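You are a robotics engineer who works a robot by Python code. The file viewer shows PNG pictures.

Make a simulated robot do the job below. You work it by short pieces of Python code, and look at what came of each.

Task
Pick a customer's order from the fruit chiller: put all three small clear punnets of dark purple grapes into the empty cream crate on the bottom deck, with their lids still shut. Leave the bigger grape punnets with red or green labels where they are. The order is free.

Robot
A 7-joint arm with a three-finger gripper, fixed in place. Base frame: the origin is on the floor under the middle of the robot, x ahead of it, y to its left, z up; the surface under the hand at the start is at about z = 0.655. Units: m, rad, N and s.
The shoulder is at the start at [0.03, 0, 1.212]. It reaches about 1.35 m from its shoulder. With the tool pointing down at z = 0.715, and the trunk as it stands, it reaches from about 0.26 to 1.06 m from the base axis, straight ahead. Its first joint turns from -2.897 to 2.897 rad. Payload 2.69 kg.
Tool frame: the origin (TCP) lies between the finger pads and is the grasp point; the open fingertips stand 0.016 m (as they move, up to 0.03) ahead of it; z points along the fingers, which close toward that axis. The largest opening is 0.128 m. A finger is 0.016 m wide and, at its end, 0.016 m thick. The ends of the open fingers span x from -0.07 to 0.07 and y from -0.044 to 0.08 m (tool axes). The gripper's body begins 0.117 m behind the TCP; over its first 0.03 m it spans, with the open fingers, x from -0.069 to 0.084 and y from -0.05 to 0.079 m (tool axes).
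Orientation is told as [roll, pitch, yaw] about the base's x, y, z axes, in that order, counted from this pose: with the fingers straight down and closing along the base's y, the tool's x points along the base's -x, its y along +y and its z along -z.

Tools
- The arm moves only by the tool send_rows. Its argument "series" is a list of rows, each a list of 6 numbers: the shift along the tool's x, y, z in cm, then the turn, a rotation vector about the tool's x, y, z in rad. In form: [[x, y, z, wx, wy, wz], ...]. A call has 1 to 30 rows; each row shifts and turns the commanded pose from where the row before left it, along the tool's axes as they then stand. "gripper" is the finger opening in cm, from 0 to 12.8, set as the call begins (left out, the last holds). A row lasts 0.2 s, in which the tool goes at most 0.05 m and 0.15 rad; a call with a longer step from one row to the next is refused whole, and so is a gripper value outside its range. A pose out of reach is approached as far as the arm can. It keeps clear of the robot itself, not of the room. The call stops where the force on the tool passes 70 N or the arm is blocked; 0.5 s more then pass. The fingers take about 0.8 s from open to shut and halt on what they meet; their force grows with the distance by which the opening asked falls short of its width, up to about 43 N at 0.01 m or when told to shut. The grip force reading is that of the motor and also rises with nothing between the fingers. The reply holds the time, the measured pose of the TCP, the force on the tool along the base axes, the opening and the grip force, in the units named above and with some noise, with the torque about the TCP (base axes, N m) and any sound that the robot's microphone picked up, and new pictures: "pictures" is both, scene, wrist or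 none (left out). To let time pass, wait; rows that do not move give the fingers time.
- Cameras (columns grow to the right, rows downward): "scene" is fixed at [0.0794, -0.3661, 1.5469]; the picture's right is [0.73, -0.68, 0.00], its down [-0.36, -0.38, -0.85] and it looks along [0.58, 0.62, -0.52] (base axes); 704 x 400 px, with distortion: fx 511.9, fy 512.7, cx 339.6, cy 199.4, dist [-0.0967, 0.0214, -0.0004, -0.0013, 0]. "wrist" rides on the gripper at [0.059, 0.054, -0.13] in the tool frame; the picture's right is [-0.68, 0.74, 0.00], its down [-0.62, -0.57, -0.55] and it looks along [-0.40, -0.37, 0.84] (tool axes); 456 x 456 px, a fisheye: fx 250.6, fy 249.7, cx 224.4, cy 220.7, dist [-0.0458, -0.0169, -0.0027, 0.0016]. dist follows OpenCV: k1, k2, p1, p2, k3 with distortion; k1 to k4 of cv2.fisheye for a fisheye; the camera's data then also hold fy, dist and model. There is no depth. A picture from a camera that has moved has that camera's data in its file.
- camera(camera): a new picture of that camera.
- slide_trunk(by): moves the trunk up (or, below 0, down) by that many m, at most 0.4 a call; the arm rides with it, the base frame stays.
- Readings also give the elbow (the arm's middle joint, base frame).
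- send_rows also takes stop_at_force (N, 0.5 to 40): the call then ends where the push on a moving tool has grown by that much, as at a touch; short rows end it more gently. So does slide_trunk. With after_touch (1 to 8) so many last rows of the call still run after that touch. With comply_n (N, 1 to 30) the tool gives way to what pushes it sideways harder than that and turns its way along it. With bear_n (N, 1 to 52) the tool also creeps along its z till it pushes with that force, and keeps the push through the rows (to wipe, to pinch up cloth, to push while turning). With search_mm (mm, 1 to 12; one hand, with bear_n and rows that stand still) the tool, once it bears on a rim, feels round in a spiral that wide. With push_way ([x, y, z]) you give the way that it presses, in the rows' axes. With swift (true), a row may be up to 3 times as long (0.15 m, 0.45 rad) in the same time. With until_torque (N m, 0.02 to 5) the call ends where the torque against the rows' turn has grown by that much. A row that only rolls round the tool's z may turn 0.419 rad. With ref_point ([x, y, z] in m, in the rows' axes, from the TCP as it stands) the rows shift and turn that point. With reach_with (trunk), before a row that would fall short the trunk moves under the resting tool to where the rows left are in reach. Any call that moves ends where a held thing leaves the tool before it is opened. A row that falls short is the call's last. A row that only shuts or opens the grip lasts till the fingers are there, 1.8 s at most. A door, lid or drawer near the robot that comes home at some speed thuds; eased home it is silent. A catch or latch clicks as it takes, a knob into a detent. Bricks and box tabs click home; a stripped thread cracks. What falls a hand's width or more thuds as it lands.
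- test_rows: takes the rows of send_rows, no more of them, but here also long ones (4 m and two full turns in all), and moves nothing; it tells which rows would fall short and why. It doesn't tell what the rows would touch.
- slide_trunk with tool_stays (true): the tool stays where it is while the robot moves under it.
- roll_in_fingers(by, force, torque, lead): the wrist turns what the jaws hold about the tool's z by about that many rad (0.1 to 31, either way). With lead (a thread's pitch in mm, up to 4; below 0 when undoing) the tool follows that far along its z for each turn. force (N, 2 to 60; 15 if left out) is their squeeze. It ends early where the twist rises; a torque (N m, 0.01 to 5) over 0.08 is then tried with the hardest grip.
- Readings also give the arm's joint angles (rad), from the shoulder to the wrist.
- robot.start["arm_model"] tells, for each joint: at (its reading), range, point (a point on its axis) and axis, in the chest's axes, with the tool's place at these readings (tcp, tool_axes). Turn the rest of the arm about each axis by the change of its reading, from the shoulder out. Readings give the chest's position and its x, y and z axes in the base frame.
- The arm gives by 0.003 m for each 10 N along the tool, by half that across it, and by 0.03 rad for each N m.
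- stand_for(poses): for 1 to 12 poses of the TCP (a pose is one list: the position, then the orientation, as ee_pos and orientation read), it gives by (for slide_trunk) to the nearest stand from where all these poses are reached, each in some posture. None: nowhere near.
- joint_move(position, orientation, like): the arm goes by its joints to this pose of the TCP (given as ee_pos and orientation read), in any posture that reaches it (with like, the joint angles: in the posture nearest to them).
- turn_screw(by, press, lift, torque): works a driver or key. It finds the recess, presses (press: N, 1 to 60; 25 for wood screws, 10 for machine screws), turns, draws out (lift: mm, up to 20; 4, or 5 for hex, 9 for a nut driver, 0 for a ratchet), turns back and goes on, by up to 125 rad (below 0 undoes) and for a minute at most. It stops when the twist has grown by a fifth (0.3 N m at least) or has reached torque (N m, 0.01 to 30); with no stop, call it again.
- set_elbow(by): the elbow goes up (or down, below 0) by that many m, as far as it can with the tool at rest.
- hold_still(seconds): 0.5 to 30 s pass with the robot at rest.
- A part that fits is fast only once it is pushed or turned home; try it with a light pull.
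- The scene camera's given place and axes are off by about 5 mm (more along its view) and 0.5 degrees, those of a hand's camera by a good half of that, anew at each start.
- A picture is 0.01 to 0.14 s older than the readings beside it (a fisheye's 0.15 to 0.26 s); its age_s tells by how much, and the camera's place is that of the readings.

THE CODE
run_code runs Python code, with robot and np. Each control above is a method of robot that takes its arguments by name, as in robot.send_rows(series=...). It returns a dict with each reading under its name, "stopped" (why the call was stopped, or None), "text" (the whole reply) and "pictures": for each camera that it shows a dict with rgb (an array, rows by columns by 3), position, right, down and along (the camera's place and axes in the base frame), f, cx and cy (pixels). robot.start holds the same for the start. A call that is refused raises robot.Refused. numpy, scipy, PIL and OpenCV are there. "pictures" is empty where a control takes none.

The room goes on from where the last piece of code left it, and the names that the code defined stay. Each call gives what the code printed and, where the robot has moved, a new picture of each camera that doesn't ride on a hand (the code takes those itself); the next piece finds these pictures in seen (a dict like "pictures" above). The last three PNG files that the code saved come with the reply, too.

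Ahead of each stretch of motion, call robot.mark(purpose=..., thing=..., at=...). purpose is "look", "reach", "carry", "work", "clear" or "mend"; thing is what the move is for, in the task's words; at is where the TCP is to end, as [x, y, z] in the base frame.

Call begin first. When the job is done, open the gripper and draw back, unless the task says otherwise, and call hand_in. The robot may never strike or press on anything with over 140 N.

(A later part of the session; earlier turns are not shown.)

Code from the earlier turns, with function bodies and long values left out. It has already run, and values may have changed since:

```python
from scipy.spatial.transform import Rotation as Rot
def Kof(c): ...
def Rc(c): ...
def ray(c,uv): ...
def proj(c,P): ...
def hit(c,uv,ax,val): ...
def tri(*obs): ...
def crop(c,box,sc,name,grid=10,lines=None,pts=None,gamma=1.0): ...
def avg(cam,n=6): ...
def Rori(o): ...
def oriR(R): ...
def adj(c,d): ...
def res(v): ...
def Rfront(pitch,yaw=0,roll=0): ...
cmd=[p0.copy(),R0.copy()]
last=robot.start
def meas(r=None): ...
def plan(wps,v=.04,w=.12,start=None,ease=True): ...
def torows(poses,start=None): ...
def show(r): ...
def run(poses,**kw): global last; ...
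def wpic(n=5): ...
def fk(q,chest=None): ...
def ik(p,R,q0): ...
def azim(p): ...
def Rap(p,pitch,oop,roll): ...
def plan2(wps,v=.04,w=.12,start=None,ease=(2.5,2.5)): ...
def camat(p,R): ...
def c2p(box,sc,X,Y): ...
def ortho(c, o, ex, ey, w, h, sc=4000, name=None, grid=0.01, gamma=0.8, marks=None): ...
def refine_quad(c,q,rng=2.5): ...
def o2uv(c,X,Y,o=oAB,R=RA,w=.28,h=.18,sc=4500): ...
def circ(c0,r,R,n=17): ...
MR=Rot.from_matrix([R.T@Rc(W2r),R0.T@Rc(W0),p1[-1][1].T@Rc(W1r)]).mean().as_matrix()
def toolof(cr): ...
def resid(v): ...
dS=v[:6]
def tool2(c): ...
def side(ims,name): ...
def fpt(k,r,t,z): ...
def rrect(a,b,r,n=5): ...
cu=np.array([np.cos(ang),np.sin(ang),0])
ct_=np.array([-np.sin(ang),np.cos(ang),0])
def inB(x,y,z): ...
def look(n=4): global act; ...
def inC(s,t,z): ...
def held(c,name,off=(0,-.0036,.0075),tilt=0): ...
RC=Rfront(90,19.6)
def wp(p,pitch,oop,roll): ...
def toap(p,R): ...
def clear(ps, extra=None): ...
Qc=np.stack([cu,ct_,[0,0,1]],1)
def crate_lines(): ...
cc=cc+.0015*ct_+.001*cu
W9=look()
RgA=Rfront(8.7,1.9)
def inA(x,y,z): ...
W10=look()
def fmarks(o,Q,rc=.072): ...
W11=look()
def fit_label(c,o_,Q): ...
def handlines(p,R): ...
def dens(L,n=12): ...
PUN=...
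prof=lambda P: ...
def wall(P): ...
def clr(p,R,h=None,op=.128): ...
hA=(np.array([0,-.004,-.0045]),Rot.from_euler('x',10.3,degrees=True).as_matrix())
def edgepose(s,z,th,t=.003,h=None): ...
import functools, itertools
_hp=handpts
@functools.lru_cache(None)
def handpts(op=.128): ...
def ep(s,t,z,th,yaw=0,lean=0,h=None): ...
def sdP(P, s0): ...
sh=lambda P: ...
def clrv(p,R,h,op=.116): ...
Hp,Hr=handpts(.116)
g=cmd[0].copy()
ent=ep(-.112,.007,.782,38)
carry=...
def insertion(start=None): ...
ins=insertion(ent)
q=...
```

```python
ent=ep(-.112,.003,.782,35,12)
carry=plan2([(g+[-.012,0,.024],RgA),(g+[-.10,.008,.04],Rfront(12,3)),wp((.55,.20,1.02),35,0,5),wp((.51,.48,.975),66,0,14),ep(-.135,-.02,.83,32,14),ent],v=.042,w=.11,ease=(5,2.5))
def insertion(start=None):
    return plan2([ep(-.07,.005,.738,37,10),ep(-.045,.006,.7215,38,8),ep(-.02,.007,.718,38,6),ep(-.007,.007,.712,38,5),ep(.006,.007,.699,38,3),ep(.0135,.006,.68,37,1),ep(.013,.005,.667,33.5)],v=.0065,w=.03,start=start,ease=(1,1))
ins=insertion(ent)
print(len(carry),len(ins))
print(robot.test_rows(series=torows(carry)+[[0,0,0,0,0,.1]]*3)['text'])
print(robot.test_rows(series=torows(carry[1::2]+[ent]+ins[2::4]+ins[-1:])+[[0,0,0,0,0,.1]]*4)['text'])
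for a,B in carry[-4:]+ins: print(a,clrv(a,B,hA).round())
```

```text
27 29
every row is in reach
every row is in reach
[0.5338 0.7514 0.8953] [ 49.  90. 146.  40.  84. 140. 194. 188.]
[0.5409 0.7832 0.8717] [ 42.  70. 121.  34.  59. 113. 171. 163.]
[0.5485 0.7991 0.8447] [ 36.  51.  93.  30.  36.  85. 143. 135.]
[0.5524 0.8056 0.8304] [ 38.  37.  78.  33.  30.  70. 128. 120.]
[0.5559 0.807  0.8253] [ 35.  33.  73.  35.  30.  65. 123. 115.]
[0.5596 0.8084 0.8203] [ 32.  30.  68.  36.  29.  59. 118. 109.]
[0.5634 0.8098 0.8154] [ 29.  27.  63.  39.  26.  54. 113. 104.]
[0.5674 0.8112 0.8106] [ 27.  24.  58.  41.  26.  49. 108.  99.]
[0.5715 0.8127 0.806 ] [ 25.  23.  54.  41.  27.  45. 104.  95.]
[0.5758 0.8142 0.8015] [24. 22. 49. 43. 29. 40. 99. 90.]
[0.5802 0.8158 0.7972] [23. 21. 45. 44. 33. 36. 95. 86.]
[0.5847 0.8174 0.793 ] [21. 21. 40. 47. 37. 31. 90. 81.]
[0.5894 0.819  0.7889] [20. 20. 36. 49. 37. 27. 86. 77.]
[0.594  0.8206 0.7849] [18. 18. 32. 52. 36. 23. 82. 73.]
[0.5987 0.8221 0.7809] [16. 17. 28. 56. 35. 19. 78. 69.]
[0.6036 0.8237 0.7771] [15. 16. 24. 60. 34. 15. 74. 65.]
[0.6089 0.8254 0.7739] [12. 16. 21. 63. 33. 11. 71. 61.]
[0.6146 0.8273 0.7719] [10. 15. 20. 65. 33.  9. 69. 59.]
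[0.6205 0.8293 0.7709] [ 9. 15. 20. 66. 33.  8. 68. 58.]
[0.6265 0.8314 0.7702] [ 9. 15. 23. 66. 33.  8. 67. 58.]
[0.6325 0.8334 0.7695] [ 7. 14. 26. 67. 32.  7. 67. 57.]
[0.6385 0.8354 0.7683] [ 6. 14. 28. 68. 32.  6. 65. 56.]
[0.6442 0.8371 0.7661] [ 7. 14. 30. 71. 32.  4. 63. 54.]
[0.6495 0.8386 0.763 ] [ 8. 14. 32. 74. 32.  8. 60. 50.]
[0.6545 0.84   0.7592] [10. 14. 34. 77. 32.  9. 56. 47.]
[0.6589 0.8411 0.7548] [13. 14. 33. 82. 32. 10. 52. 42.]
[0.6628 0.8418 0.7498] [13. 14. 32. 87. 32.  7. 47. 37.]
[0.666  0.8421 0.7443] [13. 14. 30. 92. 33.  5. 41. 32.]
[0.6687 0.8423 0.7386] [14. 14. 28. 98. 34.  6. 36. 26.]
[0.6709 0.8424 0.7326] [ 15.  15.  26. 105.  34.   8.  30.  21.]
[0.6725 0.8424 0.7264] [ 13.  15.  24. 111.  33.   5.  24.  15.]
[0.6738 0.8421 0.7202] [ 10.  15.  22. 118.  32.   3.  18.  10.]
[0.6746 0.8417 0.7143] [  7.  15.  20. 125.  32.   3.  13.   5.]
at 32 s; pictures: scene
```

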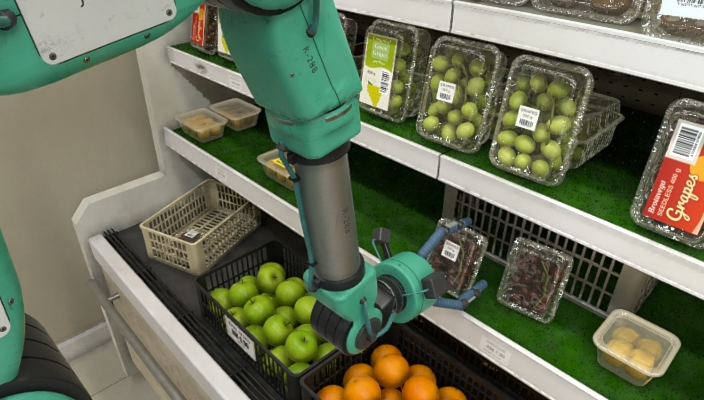

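```python
robot.mark(purpose='carry',thing='left small punnet of dark purple grapes',at=[float(x) for x in ep(.013,.005,.662,33)[0]])
r=run(carry,gripper=11.2)
print(r['chest position'])
W12=look();S12=adj(avg('scene',3),dS)
o_,Q_,cst=fit_label(W12,act[0]+act[1]@hA[0],act[1]@hA[1])
print(act[1].T@(o_-act[0]),Rot.from_matrix(act[1].T@Q_).as_rotvec(degrees=True),cst)
held(W12,'a.png',hA[0],10.3);crop(W12,(0,0,456,456),2.5,'b.png',grid=0,lines=crate_lines());crop(S12,(100,80,320,290),5,'c.png',grid=0,lines=crate_lines())
```

```text
t 37.6 pos [0.5522 0.8076 0.832 ] err mm [-0.2089  1.9859  1.5718] rot err [ 0.0019  0.0045 -0.0027] F [0.8, -0.6, -2.6] T [0.01, 0.01, -0.02] open 0.1155 grip 16.5 stopped None
    ['joint angles: [-1.08, 0.588, 0.979, 0.794, -0.908, 0.374, 2.894]', 'elbow: [0.2319, 0.3781, 1.3934]', "joints allow a turn about the tool's z of: [0.524, -6.283]"]
[-0.0007, 0.001, 1.2077]
act-cmd mm [-1.6949  1.3817  2.3847]
[-0.0007 -0.0041 -0.0034] [10.9775 -0.1477 -0.2214] 0.1438473403565751
at 38 s; pictures: scene, a.png, b.png, c.png
```

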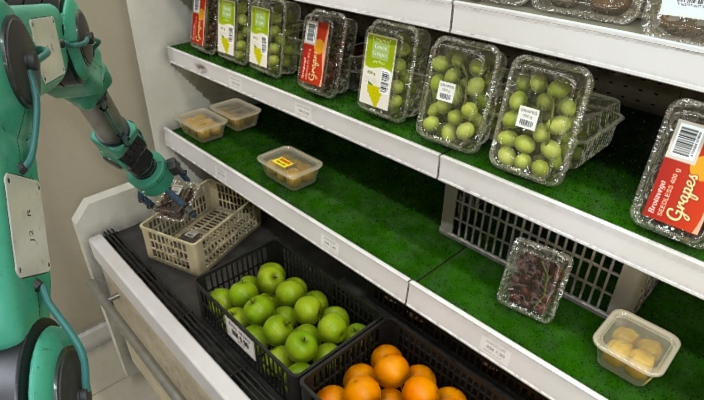

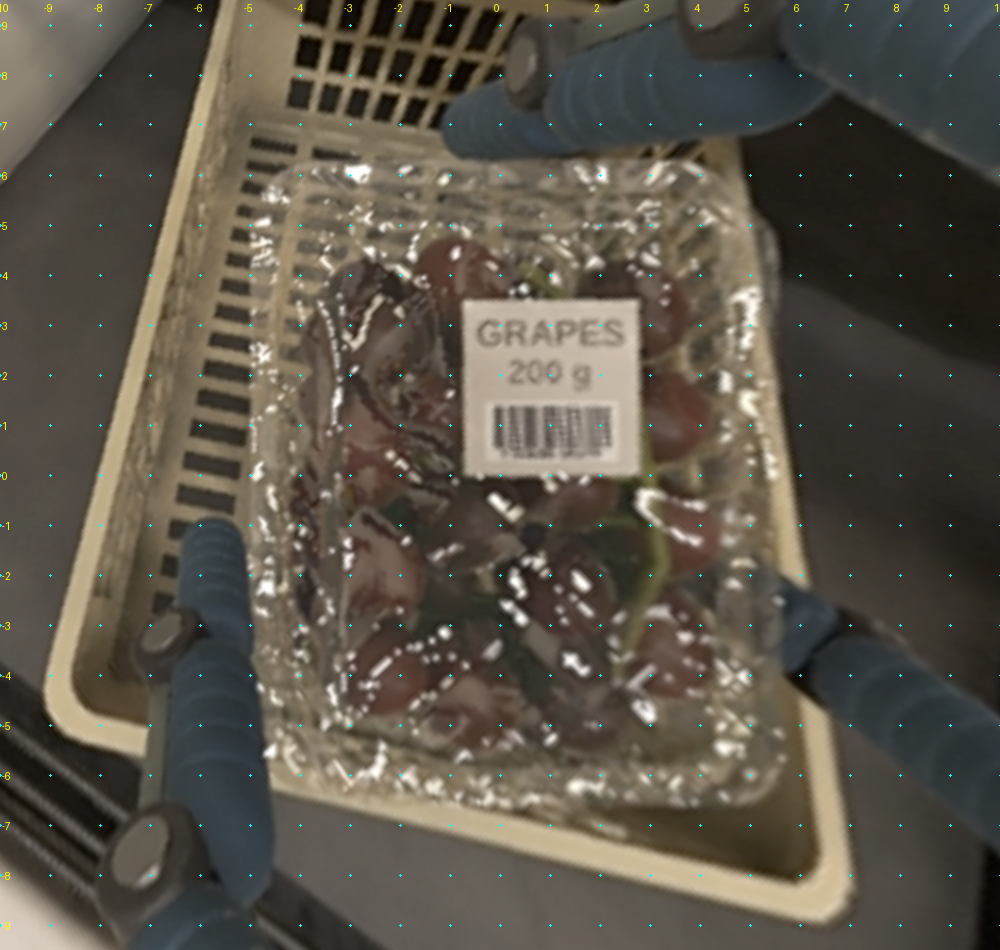

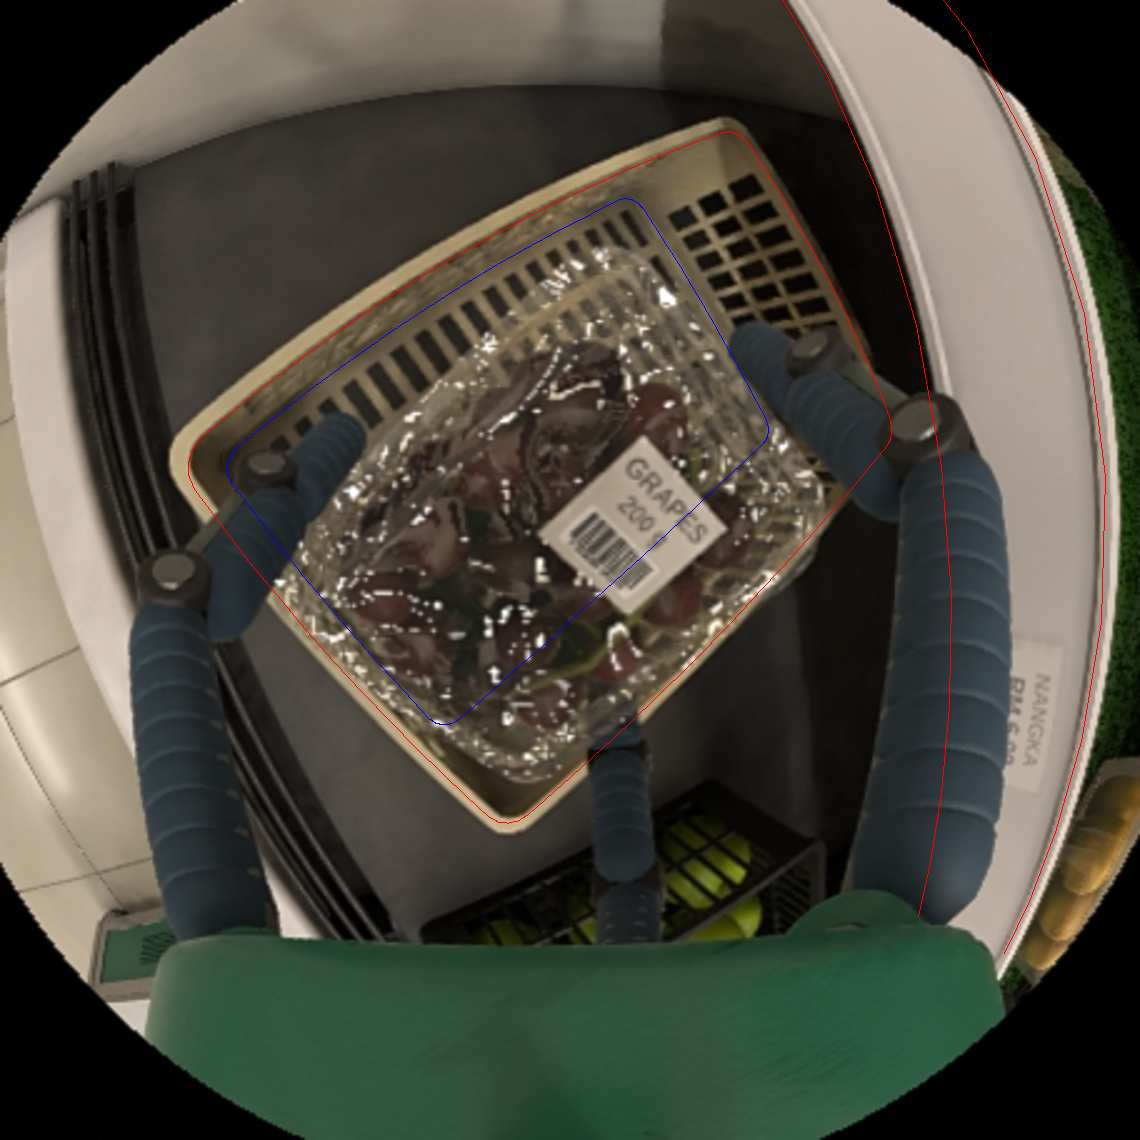

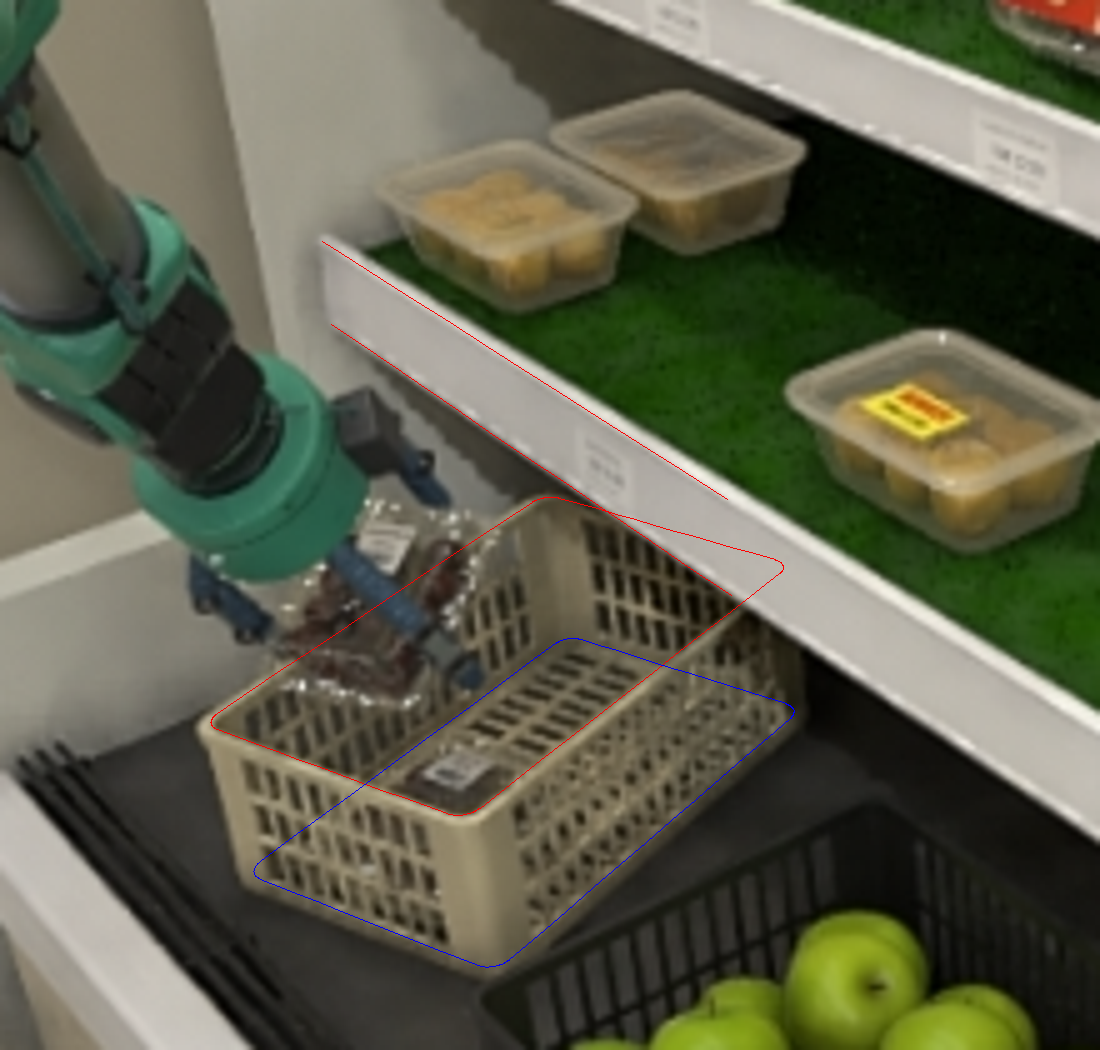

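```python
ins=[(p-[0,0,.001],Q) for p,Q in insertion()]
r=run(ins,stop_at_force=4)
if not r['stopped']:
    r=run([ep(.013,.005,z,th) for z,th in ((.664,33),(.662,32.5),(.660,32),(.658,32),(.656,32))],stop_at_force=2.5)
W13=look();S13=adj(avg('scene',3),dS)
o_,Q_,cst=fit_label(W13,act[0]+act[1]@hA[0],act[1]@hA[1])
print(act[1].T@(o_-act[0]),Rot.from_matrix(act[1].T@Q_).as_rotvec(degrees=True),cst,clrv(*act,hA).round())
crop(W13,(0,0,456,456),2.5,'b.png',grid=0,lines=crate_lines()[:2],gamma=.8);crop(S13,(100,80,320,290),5,'c.png',grid=0)
```

```text
t 45.5 pos [0.675  0.8422 0.7135] err mm [0.4196 0.5447 0.1978] rot err [ 0.0039  0.001  -0.0043] F [-0.6, 0.2, -1.6] T [0.04, -0.01, 0.03] open 0.1155 grip 15.6 stopped None
    ['joint angles: [-1.007, 1.114, 0.661, 0.468, -0.73, 0.534, 2.81]', 'elbow: [0.3014, 0.4249, 1.2319]', "joints allow a turn about the tool's z of: [0.349, -5.934]"]
t 47.0 pos [0.6764 0.8421 0.7063] err mm [0. 0. 0.] rot err [0. 0. 0.] F [-0.8, -0.1, -1.3] T [-0.03, -0.03, 0.02] open 0.1155 grip 15.5 stopped stopped in row 5: the force on the tool changed by as much as was asked; the commanded pose now lies on the row's line, as far along as the tool got
    ['joint angles: [-1.004, 1.147, 0.62, 0.471, -0.67, 0.55, 2.752]', 'elbow: [0.3053, 0.4353, 1.2234]', "joints allow a turn about the tool's z of: [0.349, -5.934]", "stopped in row 5: the force on the tool changed by as much as was asked; the commanded pose now lies on the row's line, as far along as the tool got"]
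act-cmd mm [-1.8044  0.2527 -0.82  ]
[-0.0006 -0.0041 -0.0033] [10.726   0.0335 -0.2975] 0.05922618856631663 [ 12.  14.  17. 135.  32.   4.   4.  -3.]
at 47 s; pictures: scene, b.png, c.png
```

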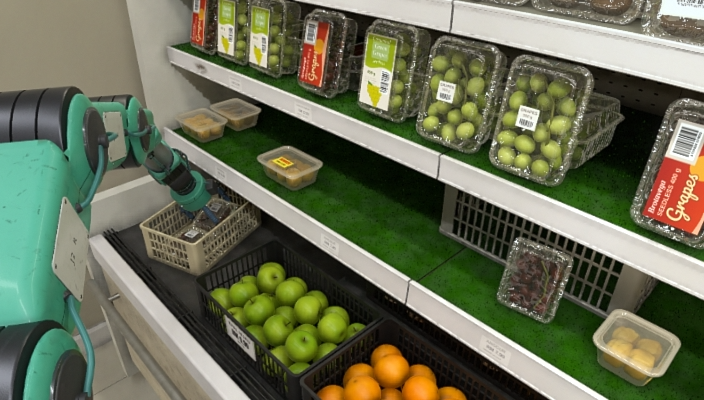

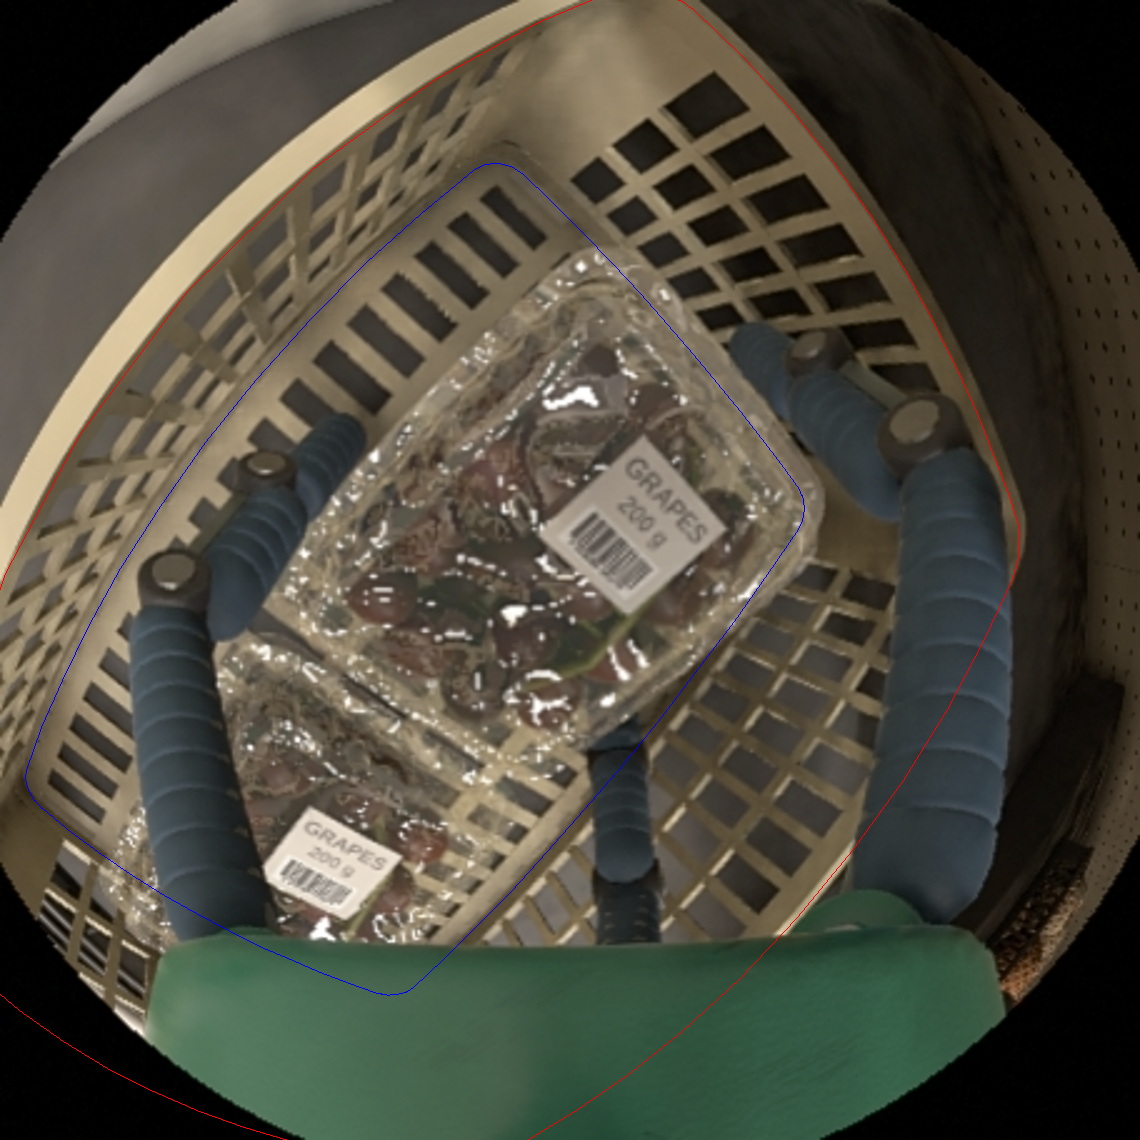

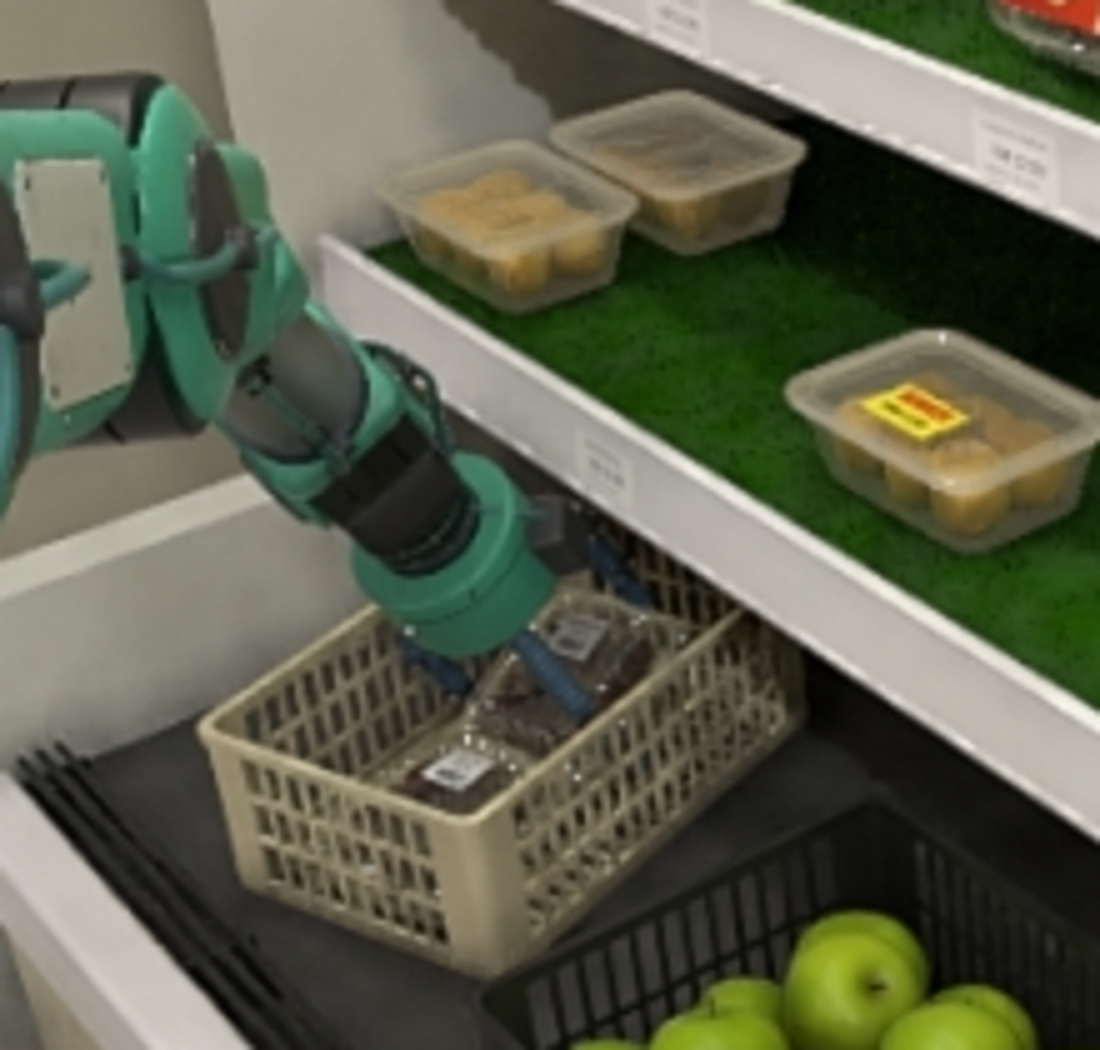

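```python
cmd[:]=ep(.013,.005,.659,32)
robot.mark(purpose='clear',thing='second punnet, in the cream crate',at=[float(x) for x in ent[0]])
r=run([ep(.013,.005,.659,31)]+[ep(.013,.005,.659,30.3)]*3,gripper=12.8)
W14=look()
oA2=inC(.066,.005,.692)
o_,Q_,cst=fit_label(W14,oA2,RC);print(Qc.T@(o_-cc),o_,Rot.from_matrix(RC.T@Q_).as_rotvec(degrees=True),cst)
ortho(W14,inC(0,0,.692),-ct_,cu,.24,.34,3000,'a.png')
crop(W14,(0,0,456,456),2.5,'b.png',grid=0,gamma=.8)
oC=np.array([.762,-.103,.9855]);QC=Rfront(19,3)
side([ortho(c,oC,-QC[:,0],QC[:,1],.15,.16,4000) for c in (S12,W10,W11)],'c.png')
```

```text
t 47.8 pos [0.6775 0.8419 0.7069] err mm [ 0.4962 -0.6183  3.1073] rot err [ 0.0035  0.0021 -0.0033] F [0.2, -0.2, 0.3] T [0.05, 0.0, 0.01] open 0.1279 grip 0.0 stopped None
    ['mean force: [0.08, 0.08, 0.02]', 'joint angles: [-0.997, 1.166, 0.585, 0.476, -0.613, 0.564, 2.697]', 'elbow: [0.3092, 0.4341, 1.225]', "joints allow a turn about the tool's z of: [0.349, -5.76]"]
act-cmd mm [0.1272 0.2459 0.0168]
[ 0.0618  0.0079 -0.0656] [0.6785 0.8461 0.6984] [ 1.604   2.633  -4.7974] 553.9531889249075
at 48 s; pictures: scene, a.png, b.png, c.png
```

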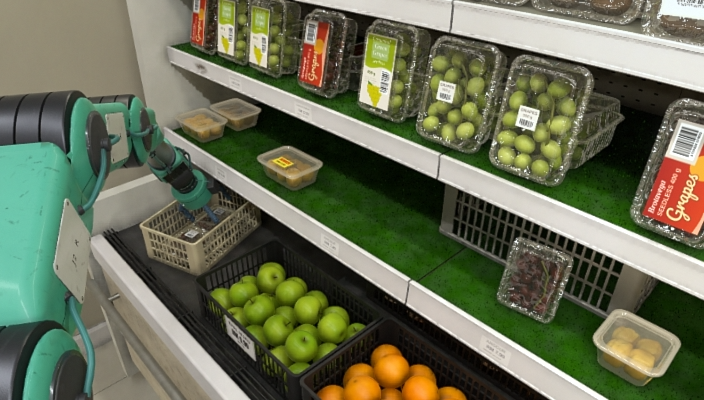

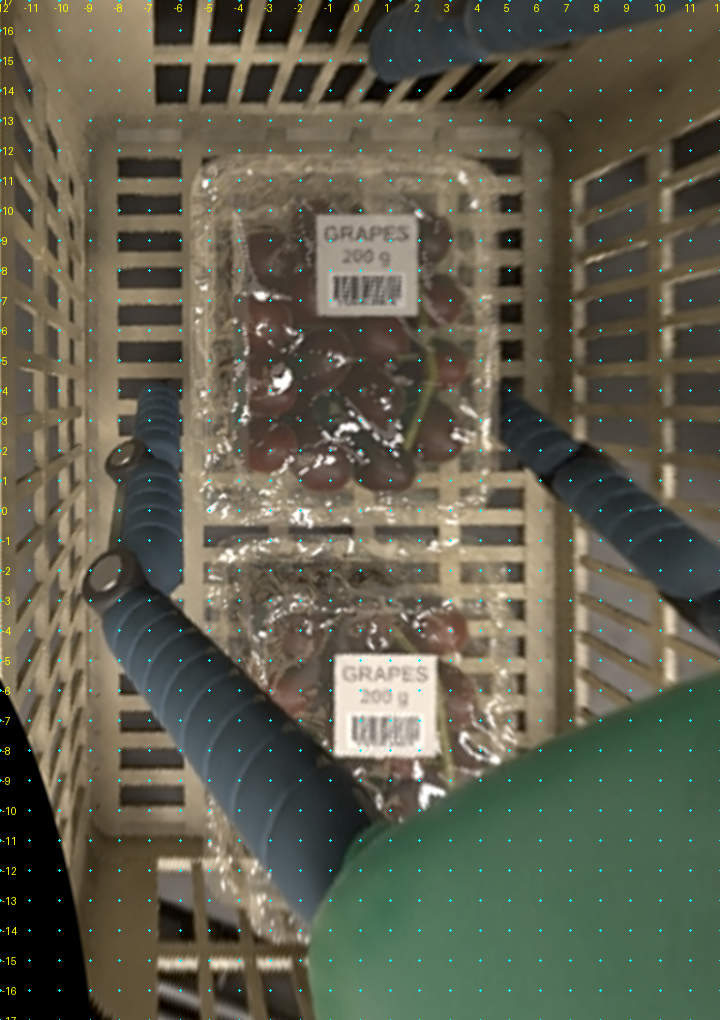

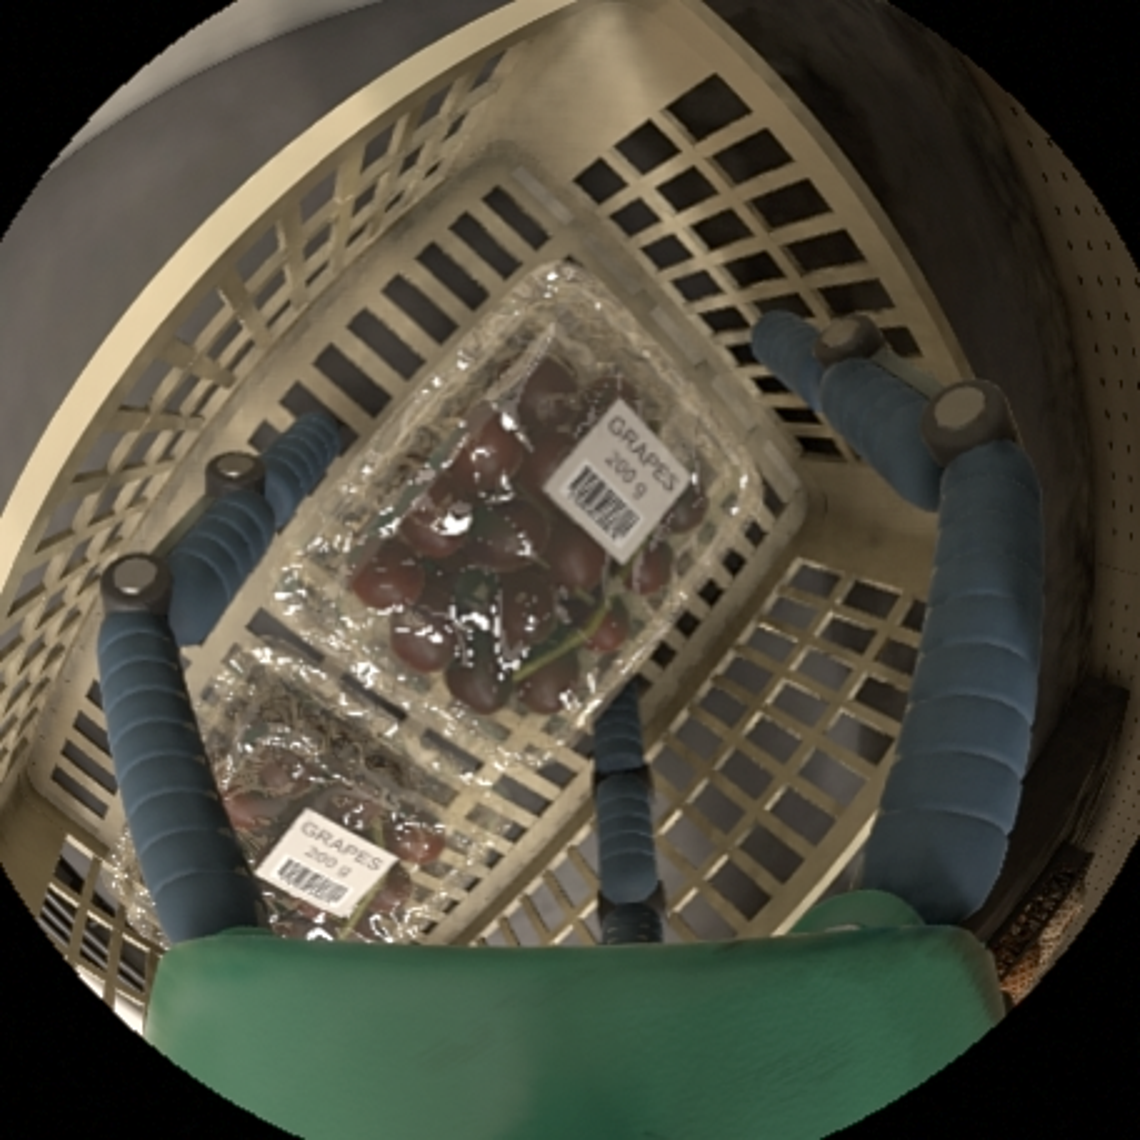

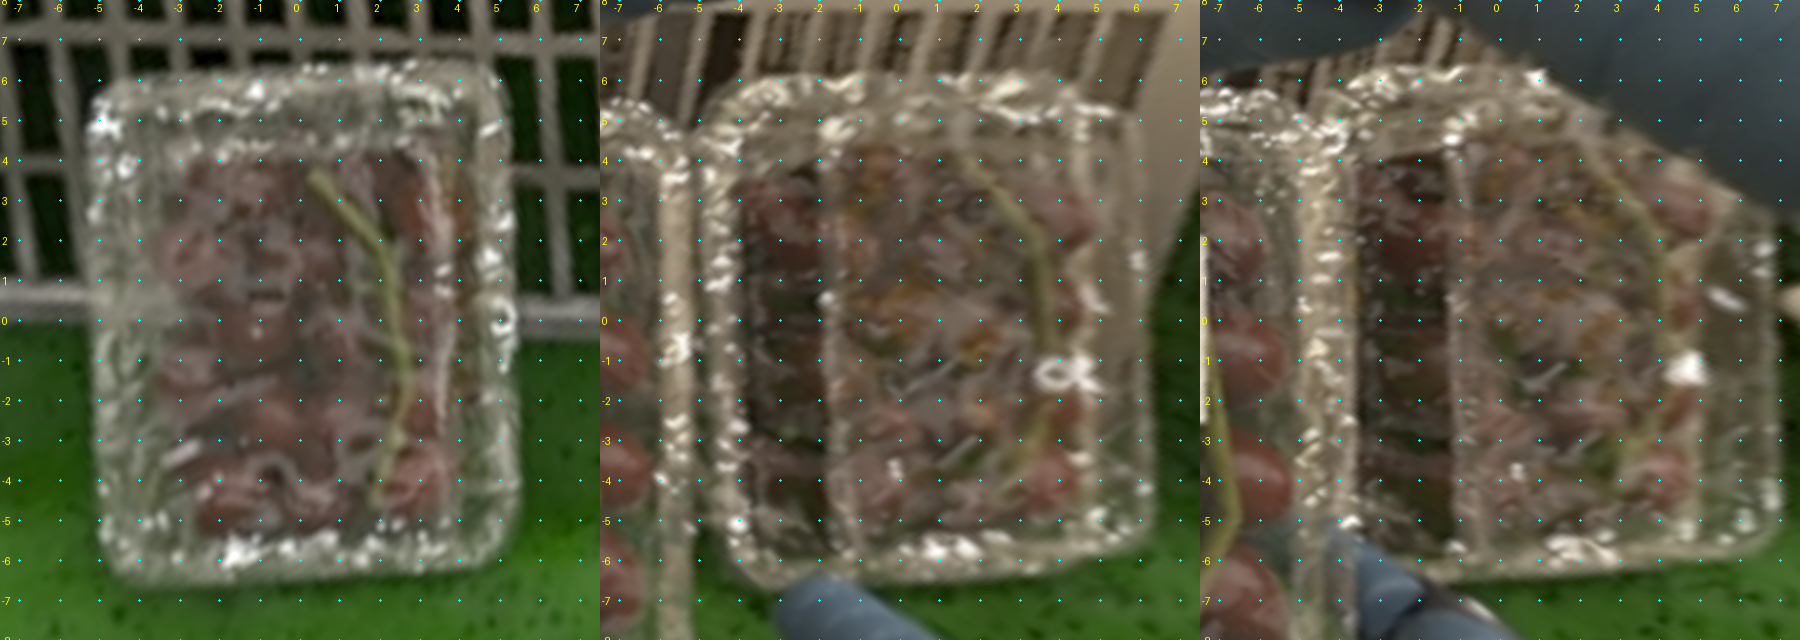

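```python
oC=np.array([.7615,-.104,.9852]);QC=Rfront(19,7.8)
side([ortho(c,oC,-QC[:,0],QC[:,1],.15,.16,4000) for c in (S12,W10,W11)],'c.png')
def clro(p,R):
    Hp,Hr=handpts(.128);P=p+Hp@R.T
    return (np.array([(sh(P)-Hr).min(),(wall(P)-Hr).min(),(sdP(P,-.076)-Hr).min(),(sdP(P-ct_*.004,.058)-Hr).min()])*1000).round()
out=plan2([ep(-.006,.0035,.683,33),ep(-.028,.002,.702,33),ep(-.065,.002,.722,31),ep(-.108,.002,.775,28,4)],v=.013,w=.05,ease=(2,1))
for a,B in out: print(a,clro(a,B))
print(robot.test_rows(series=torows(out))['text'])
```

```text
[0.6737 0.8411 0.7089] [ 8. 11. 18.  1.]
[0.6667 0.838  0.7188] [10. 11. 18.  2.]
[0.6591 0.8347 0.7281] [16. 12. 17.  3.]
[0.651  0.8311 0.7369] [20. 13. 16.  8.]
[0.6423 0.8273 0.745 ] [20. 13. 14.  9.]
[0.6327 0.8235 0.7519] [17. 14. 12. 16.]
[0.6221 0.8196 0.7572] [15. 14. 15. 27.]
[0.6114 0.8158 0.7625] [12. 14. 19. 38.]
[0.6015 0.8127 0.7694] [ 8. 14. 25. 51.]
[0.5925 0.8101 0.7776] [10. 16. 33. 64.]
[0.5843 0.8077 0.7867] [12. 21. 42. 75.]
[0.5769 0.8057 0.7965] [14. 22. 52. 87.]
[0.5702 0.8041 0.8069] [15. 25. 62. 98.]
[0.5644 0.803  0.8179] [ 16.  31.  73. 109.]
every row is in reach
at 48 s; pictures: scene, c.png
```

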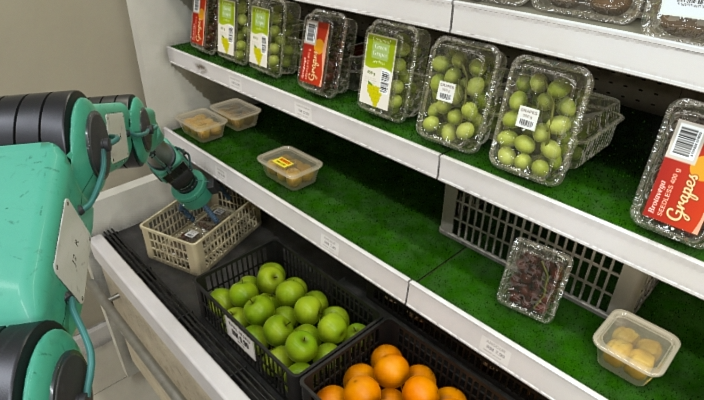

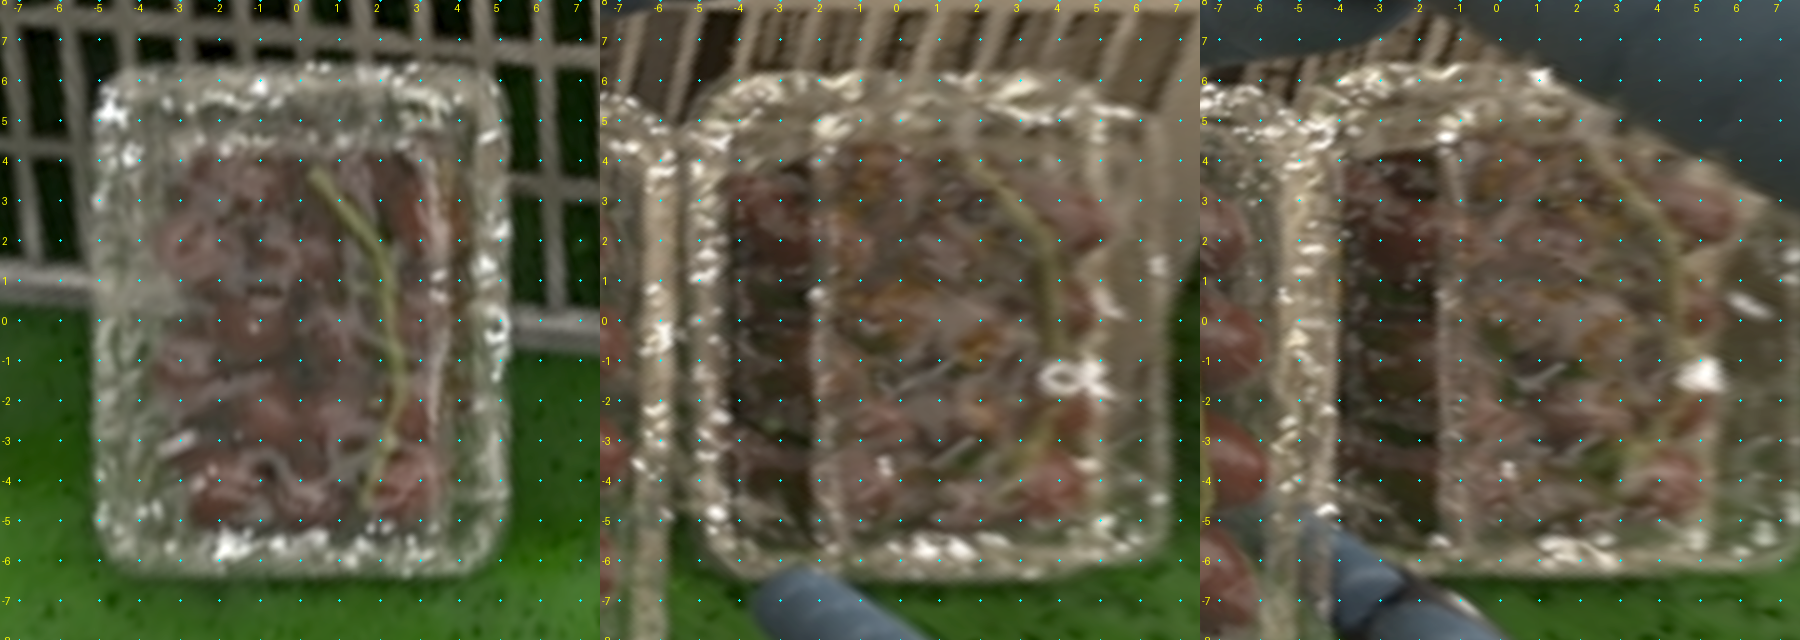

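```python
out=plan2([ep(-.006,.004,.683,33),ep(-.028,.002,.701,33),ep(-.07,.002,.719,31),ep(-.113,.002,.772,28,4)],v=.014,w=.05,ease=(2,1))
print(np.min([clro(*x) for x in out],0))
def inCp(x,y,z): return (oC+QC@np.array([x,y,z]),QC)
toC=plan2([ep(-.15,-.02,.835,26,14),wp((.51,.48,.97),64,0,14),wp((.565,.14,1.02),33,0,4),inCp(.018,.007,-.10),inCp(-.0005,.006,-.04)],v=.046,w=.125,start=out[-1],ease=(2,3))
print(len(toC),clear(toC));t=robot.test_rows(series=torows(out[3::4][:2]+out[-1:]+toC))['text'];print(t)
for a,B in toC[-5:]: print(QC.T@(a-oC))
if t.startswith('every'):
    r=run(out)
    if not r['stopped']:
        W15=look()
        robot.mark(purpose='reach',thing='rear small punnet of dark purple grapes',at=[float(x) for x in oC])
        r=run(toC)
        W16=look();print('tool in C',QC.T@(act[0]-oC))
        ortho(W16,oC,-QC[:,0],QC[:,1],.2,.19,5000,'a.png',marks=fmarks(oC,QC))
        ortho(W15,inC(0,0,.692),-ct_,cu,.24,.34,3000,'b.png')
        crop(W16,(0,0,456,456),2.2,'c.png',grid=0)
```

```text
[ 8. 11. 12.  1.]
25 [0.0294 0.0453 0.0541 0.059  0.0626 0.0666 0.0706 0.0747 0.0791 0.084
 0.0897 0.0966 0.1025 0.0952 0.0875 0.0799 0.0728 0.0649 0.0559 0.0467
 0.0394 0.037  0.017  0.0178 0.0186]
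every row is in reach
[ 0.0784 -0.006  -0.1359]
[ 0.0373  0.0006 -0.1182]
[ 0.0106  0.0086 -0.0839]
[ 0.0023  0.0069 -0.0549]
[-0.0005  0.006  -0.04  ]
t 50.9 pos [0.5586 0.8001 0.8167] err mm [-1.0582 -1.2341  1.7977] rot err [ 0.0025  0.0018 -0.0051] F [0.6, 0.2, -0.1] T [0.04, -0.03, 0.0] open 0.1279 grip 0.1 stopped None
    ['joint angles: [-1.07, 0.689, 0.86, 0.78, -0.637, 0.501, 2.752]', 'elbow: [0.2467, 0.3973, 1.3836]', "joints allow a turn about the tool's z of: [0.349, -5.934]"]
act-cmd mm [-2.1397 -0.0153  0.6322]
t 56.7 pos [ 0.7245 -0.1097  1.0059] err mm [-1.5324 -0.3369  2.0042] rot err [-0.      0.0002 -0.0063] F [0.7, 0.0, 0.1] T [-0.01, 0.04, 0.0] open 0.1279 grip 0.1 stopped None
    ['joint angles: [0.321, -0.108, 1.236, 1.662, -0.543, -0.93, 1.761]', 'elbow: [0.2546, -0.0771, 1.5613]', "joints allow a turn about the tool's z of: [1.222, -4.887]"]
act-cmd mm [-0.961   0.2399  0.9073]
tool in C [-0.0001  0.0066 -0.0412]
at 57 s; pictures: scene, a.png, b.png, c.png
```

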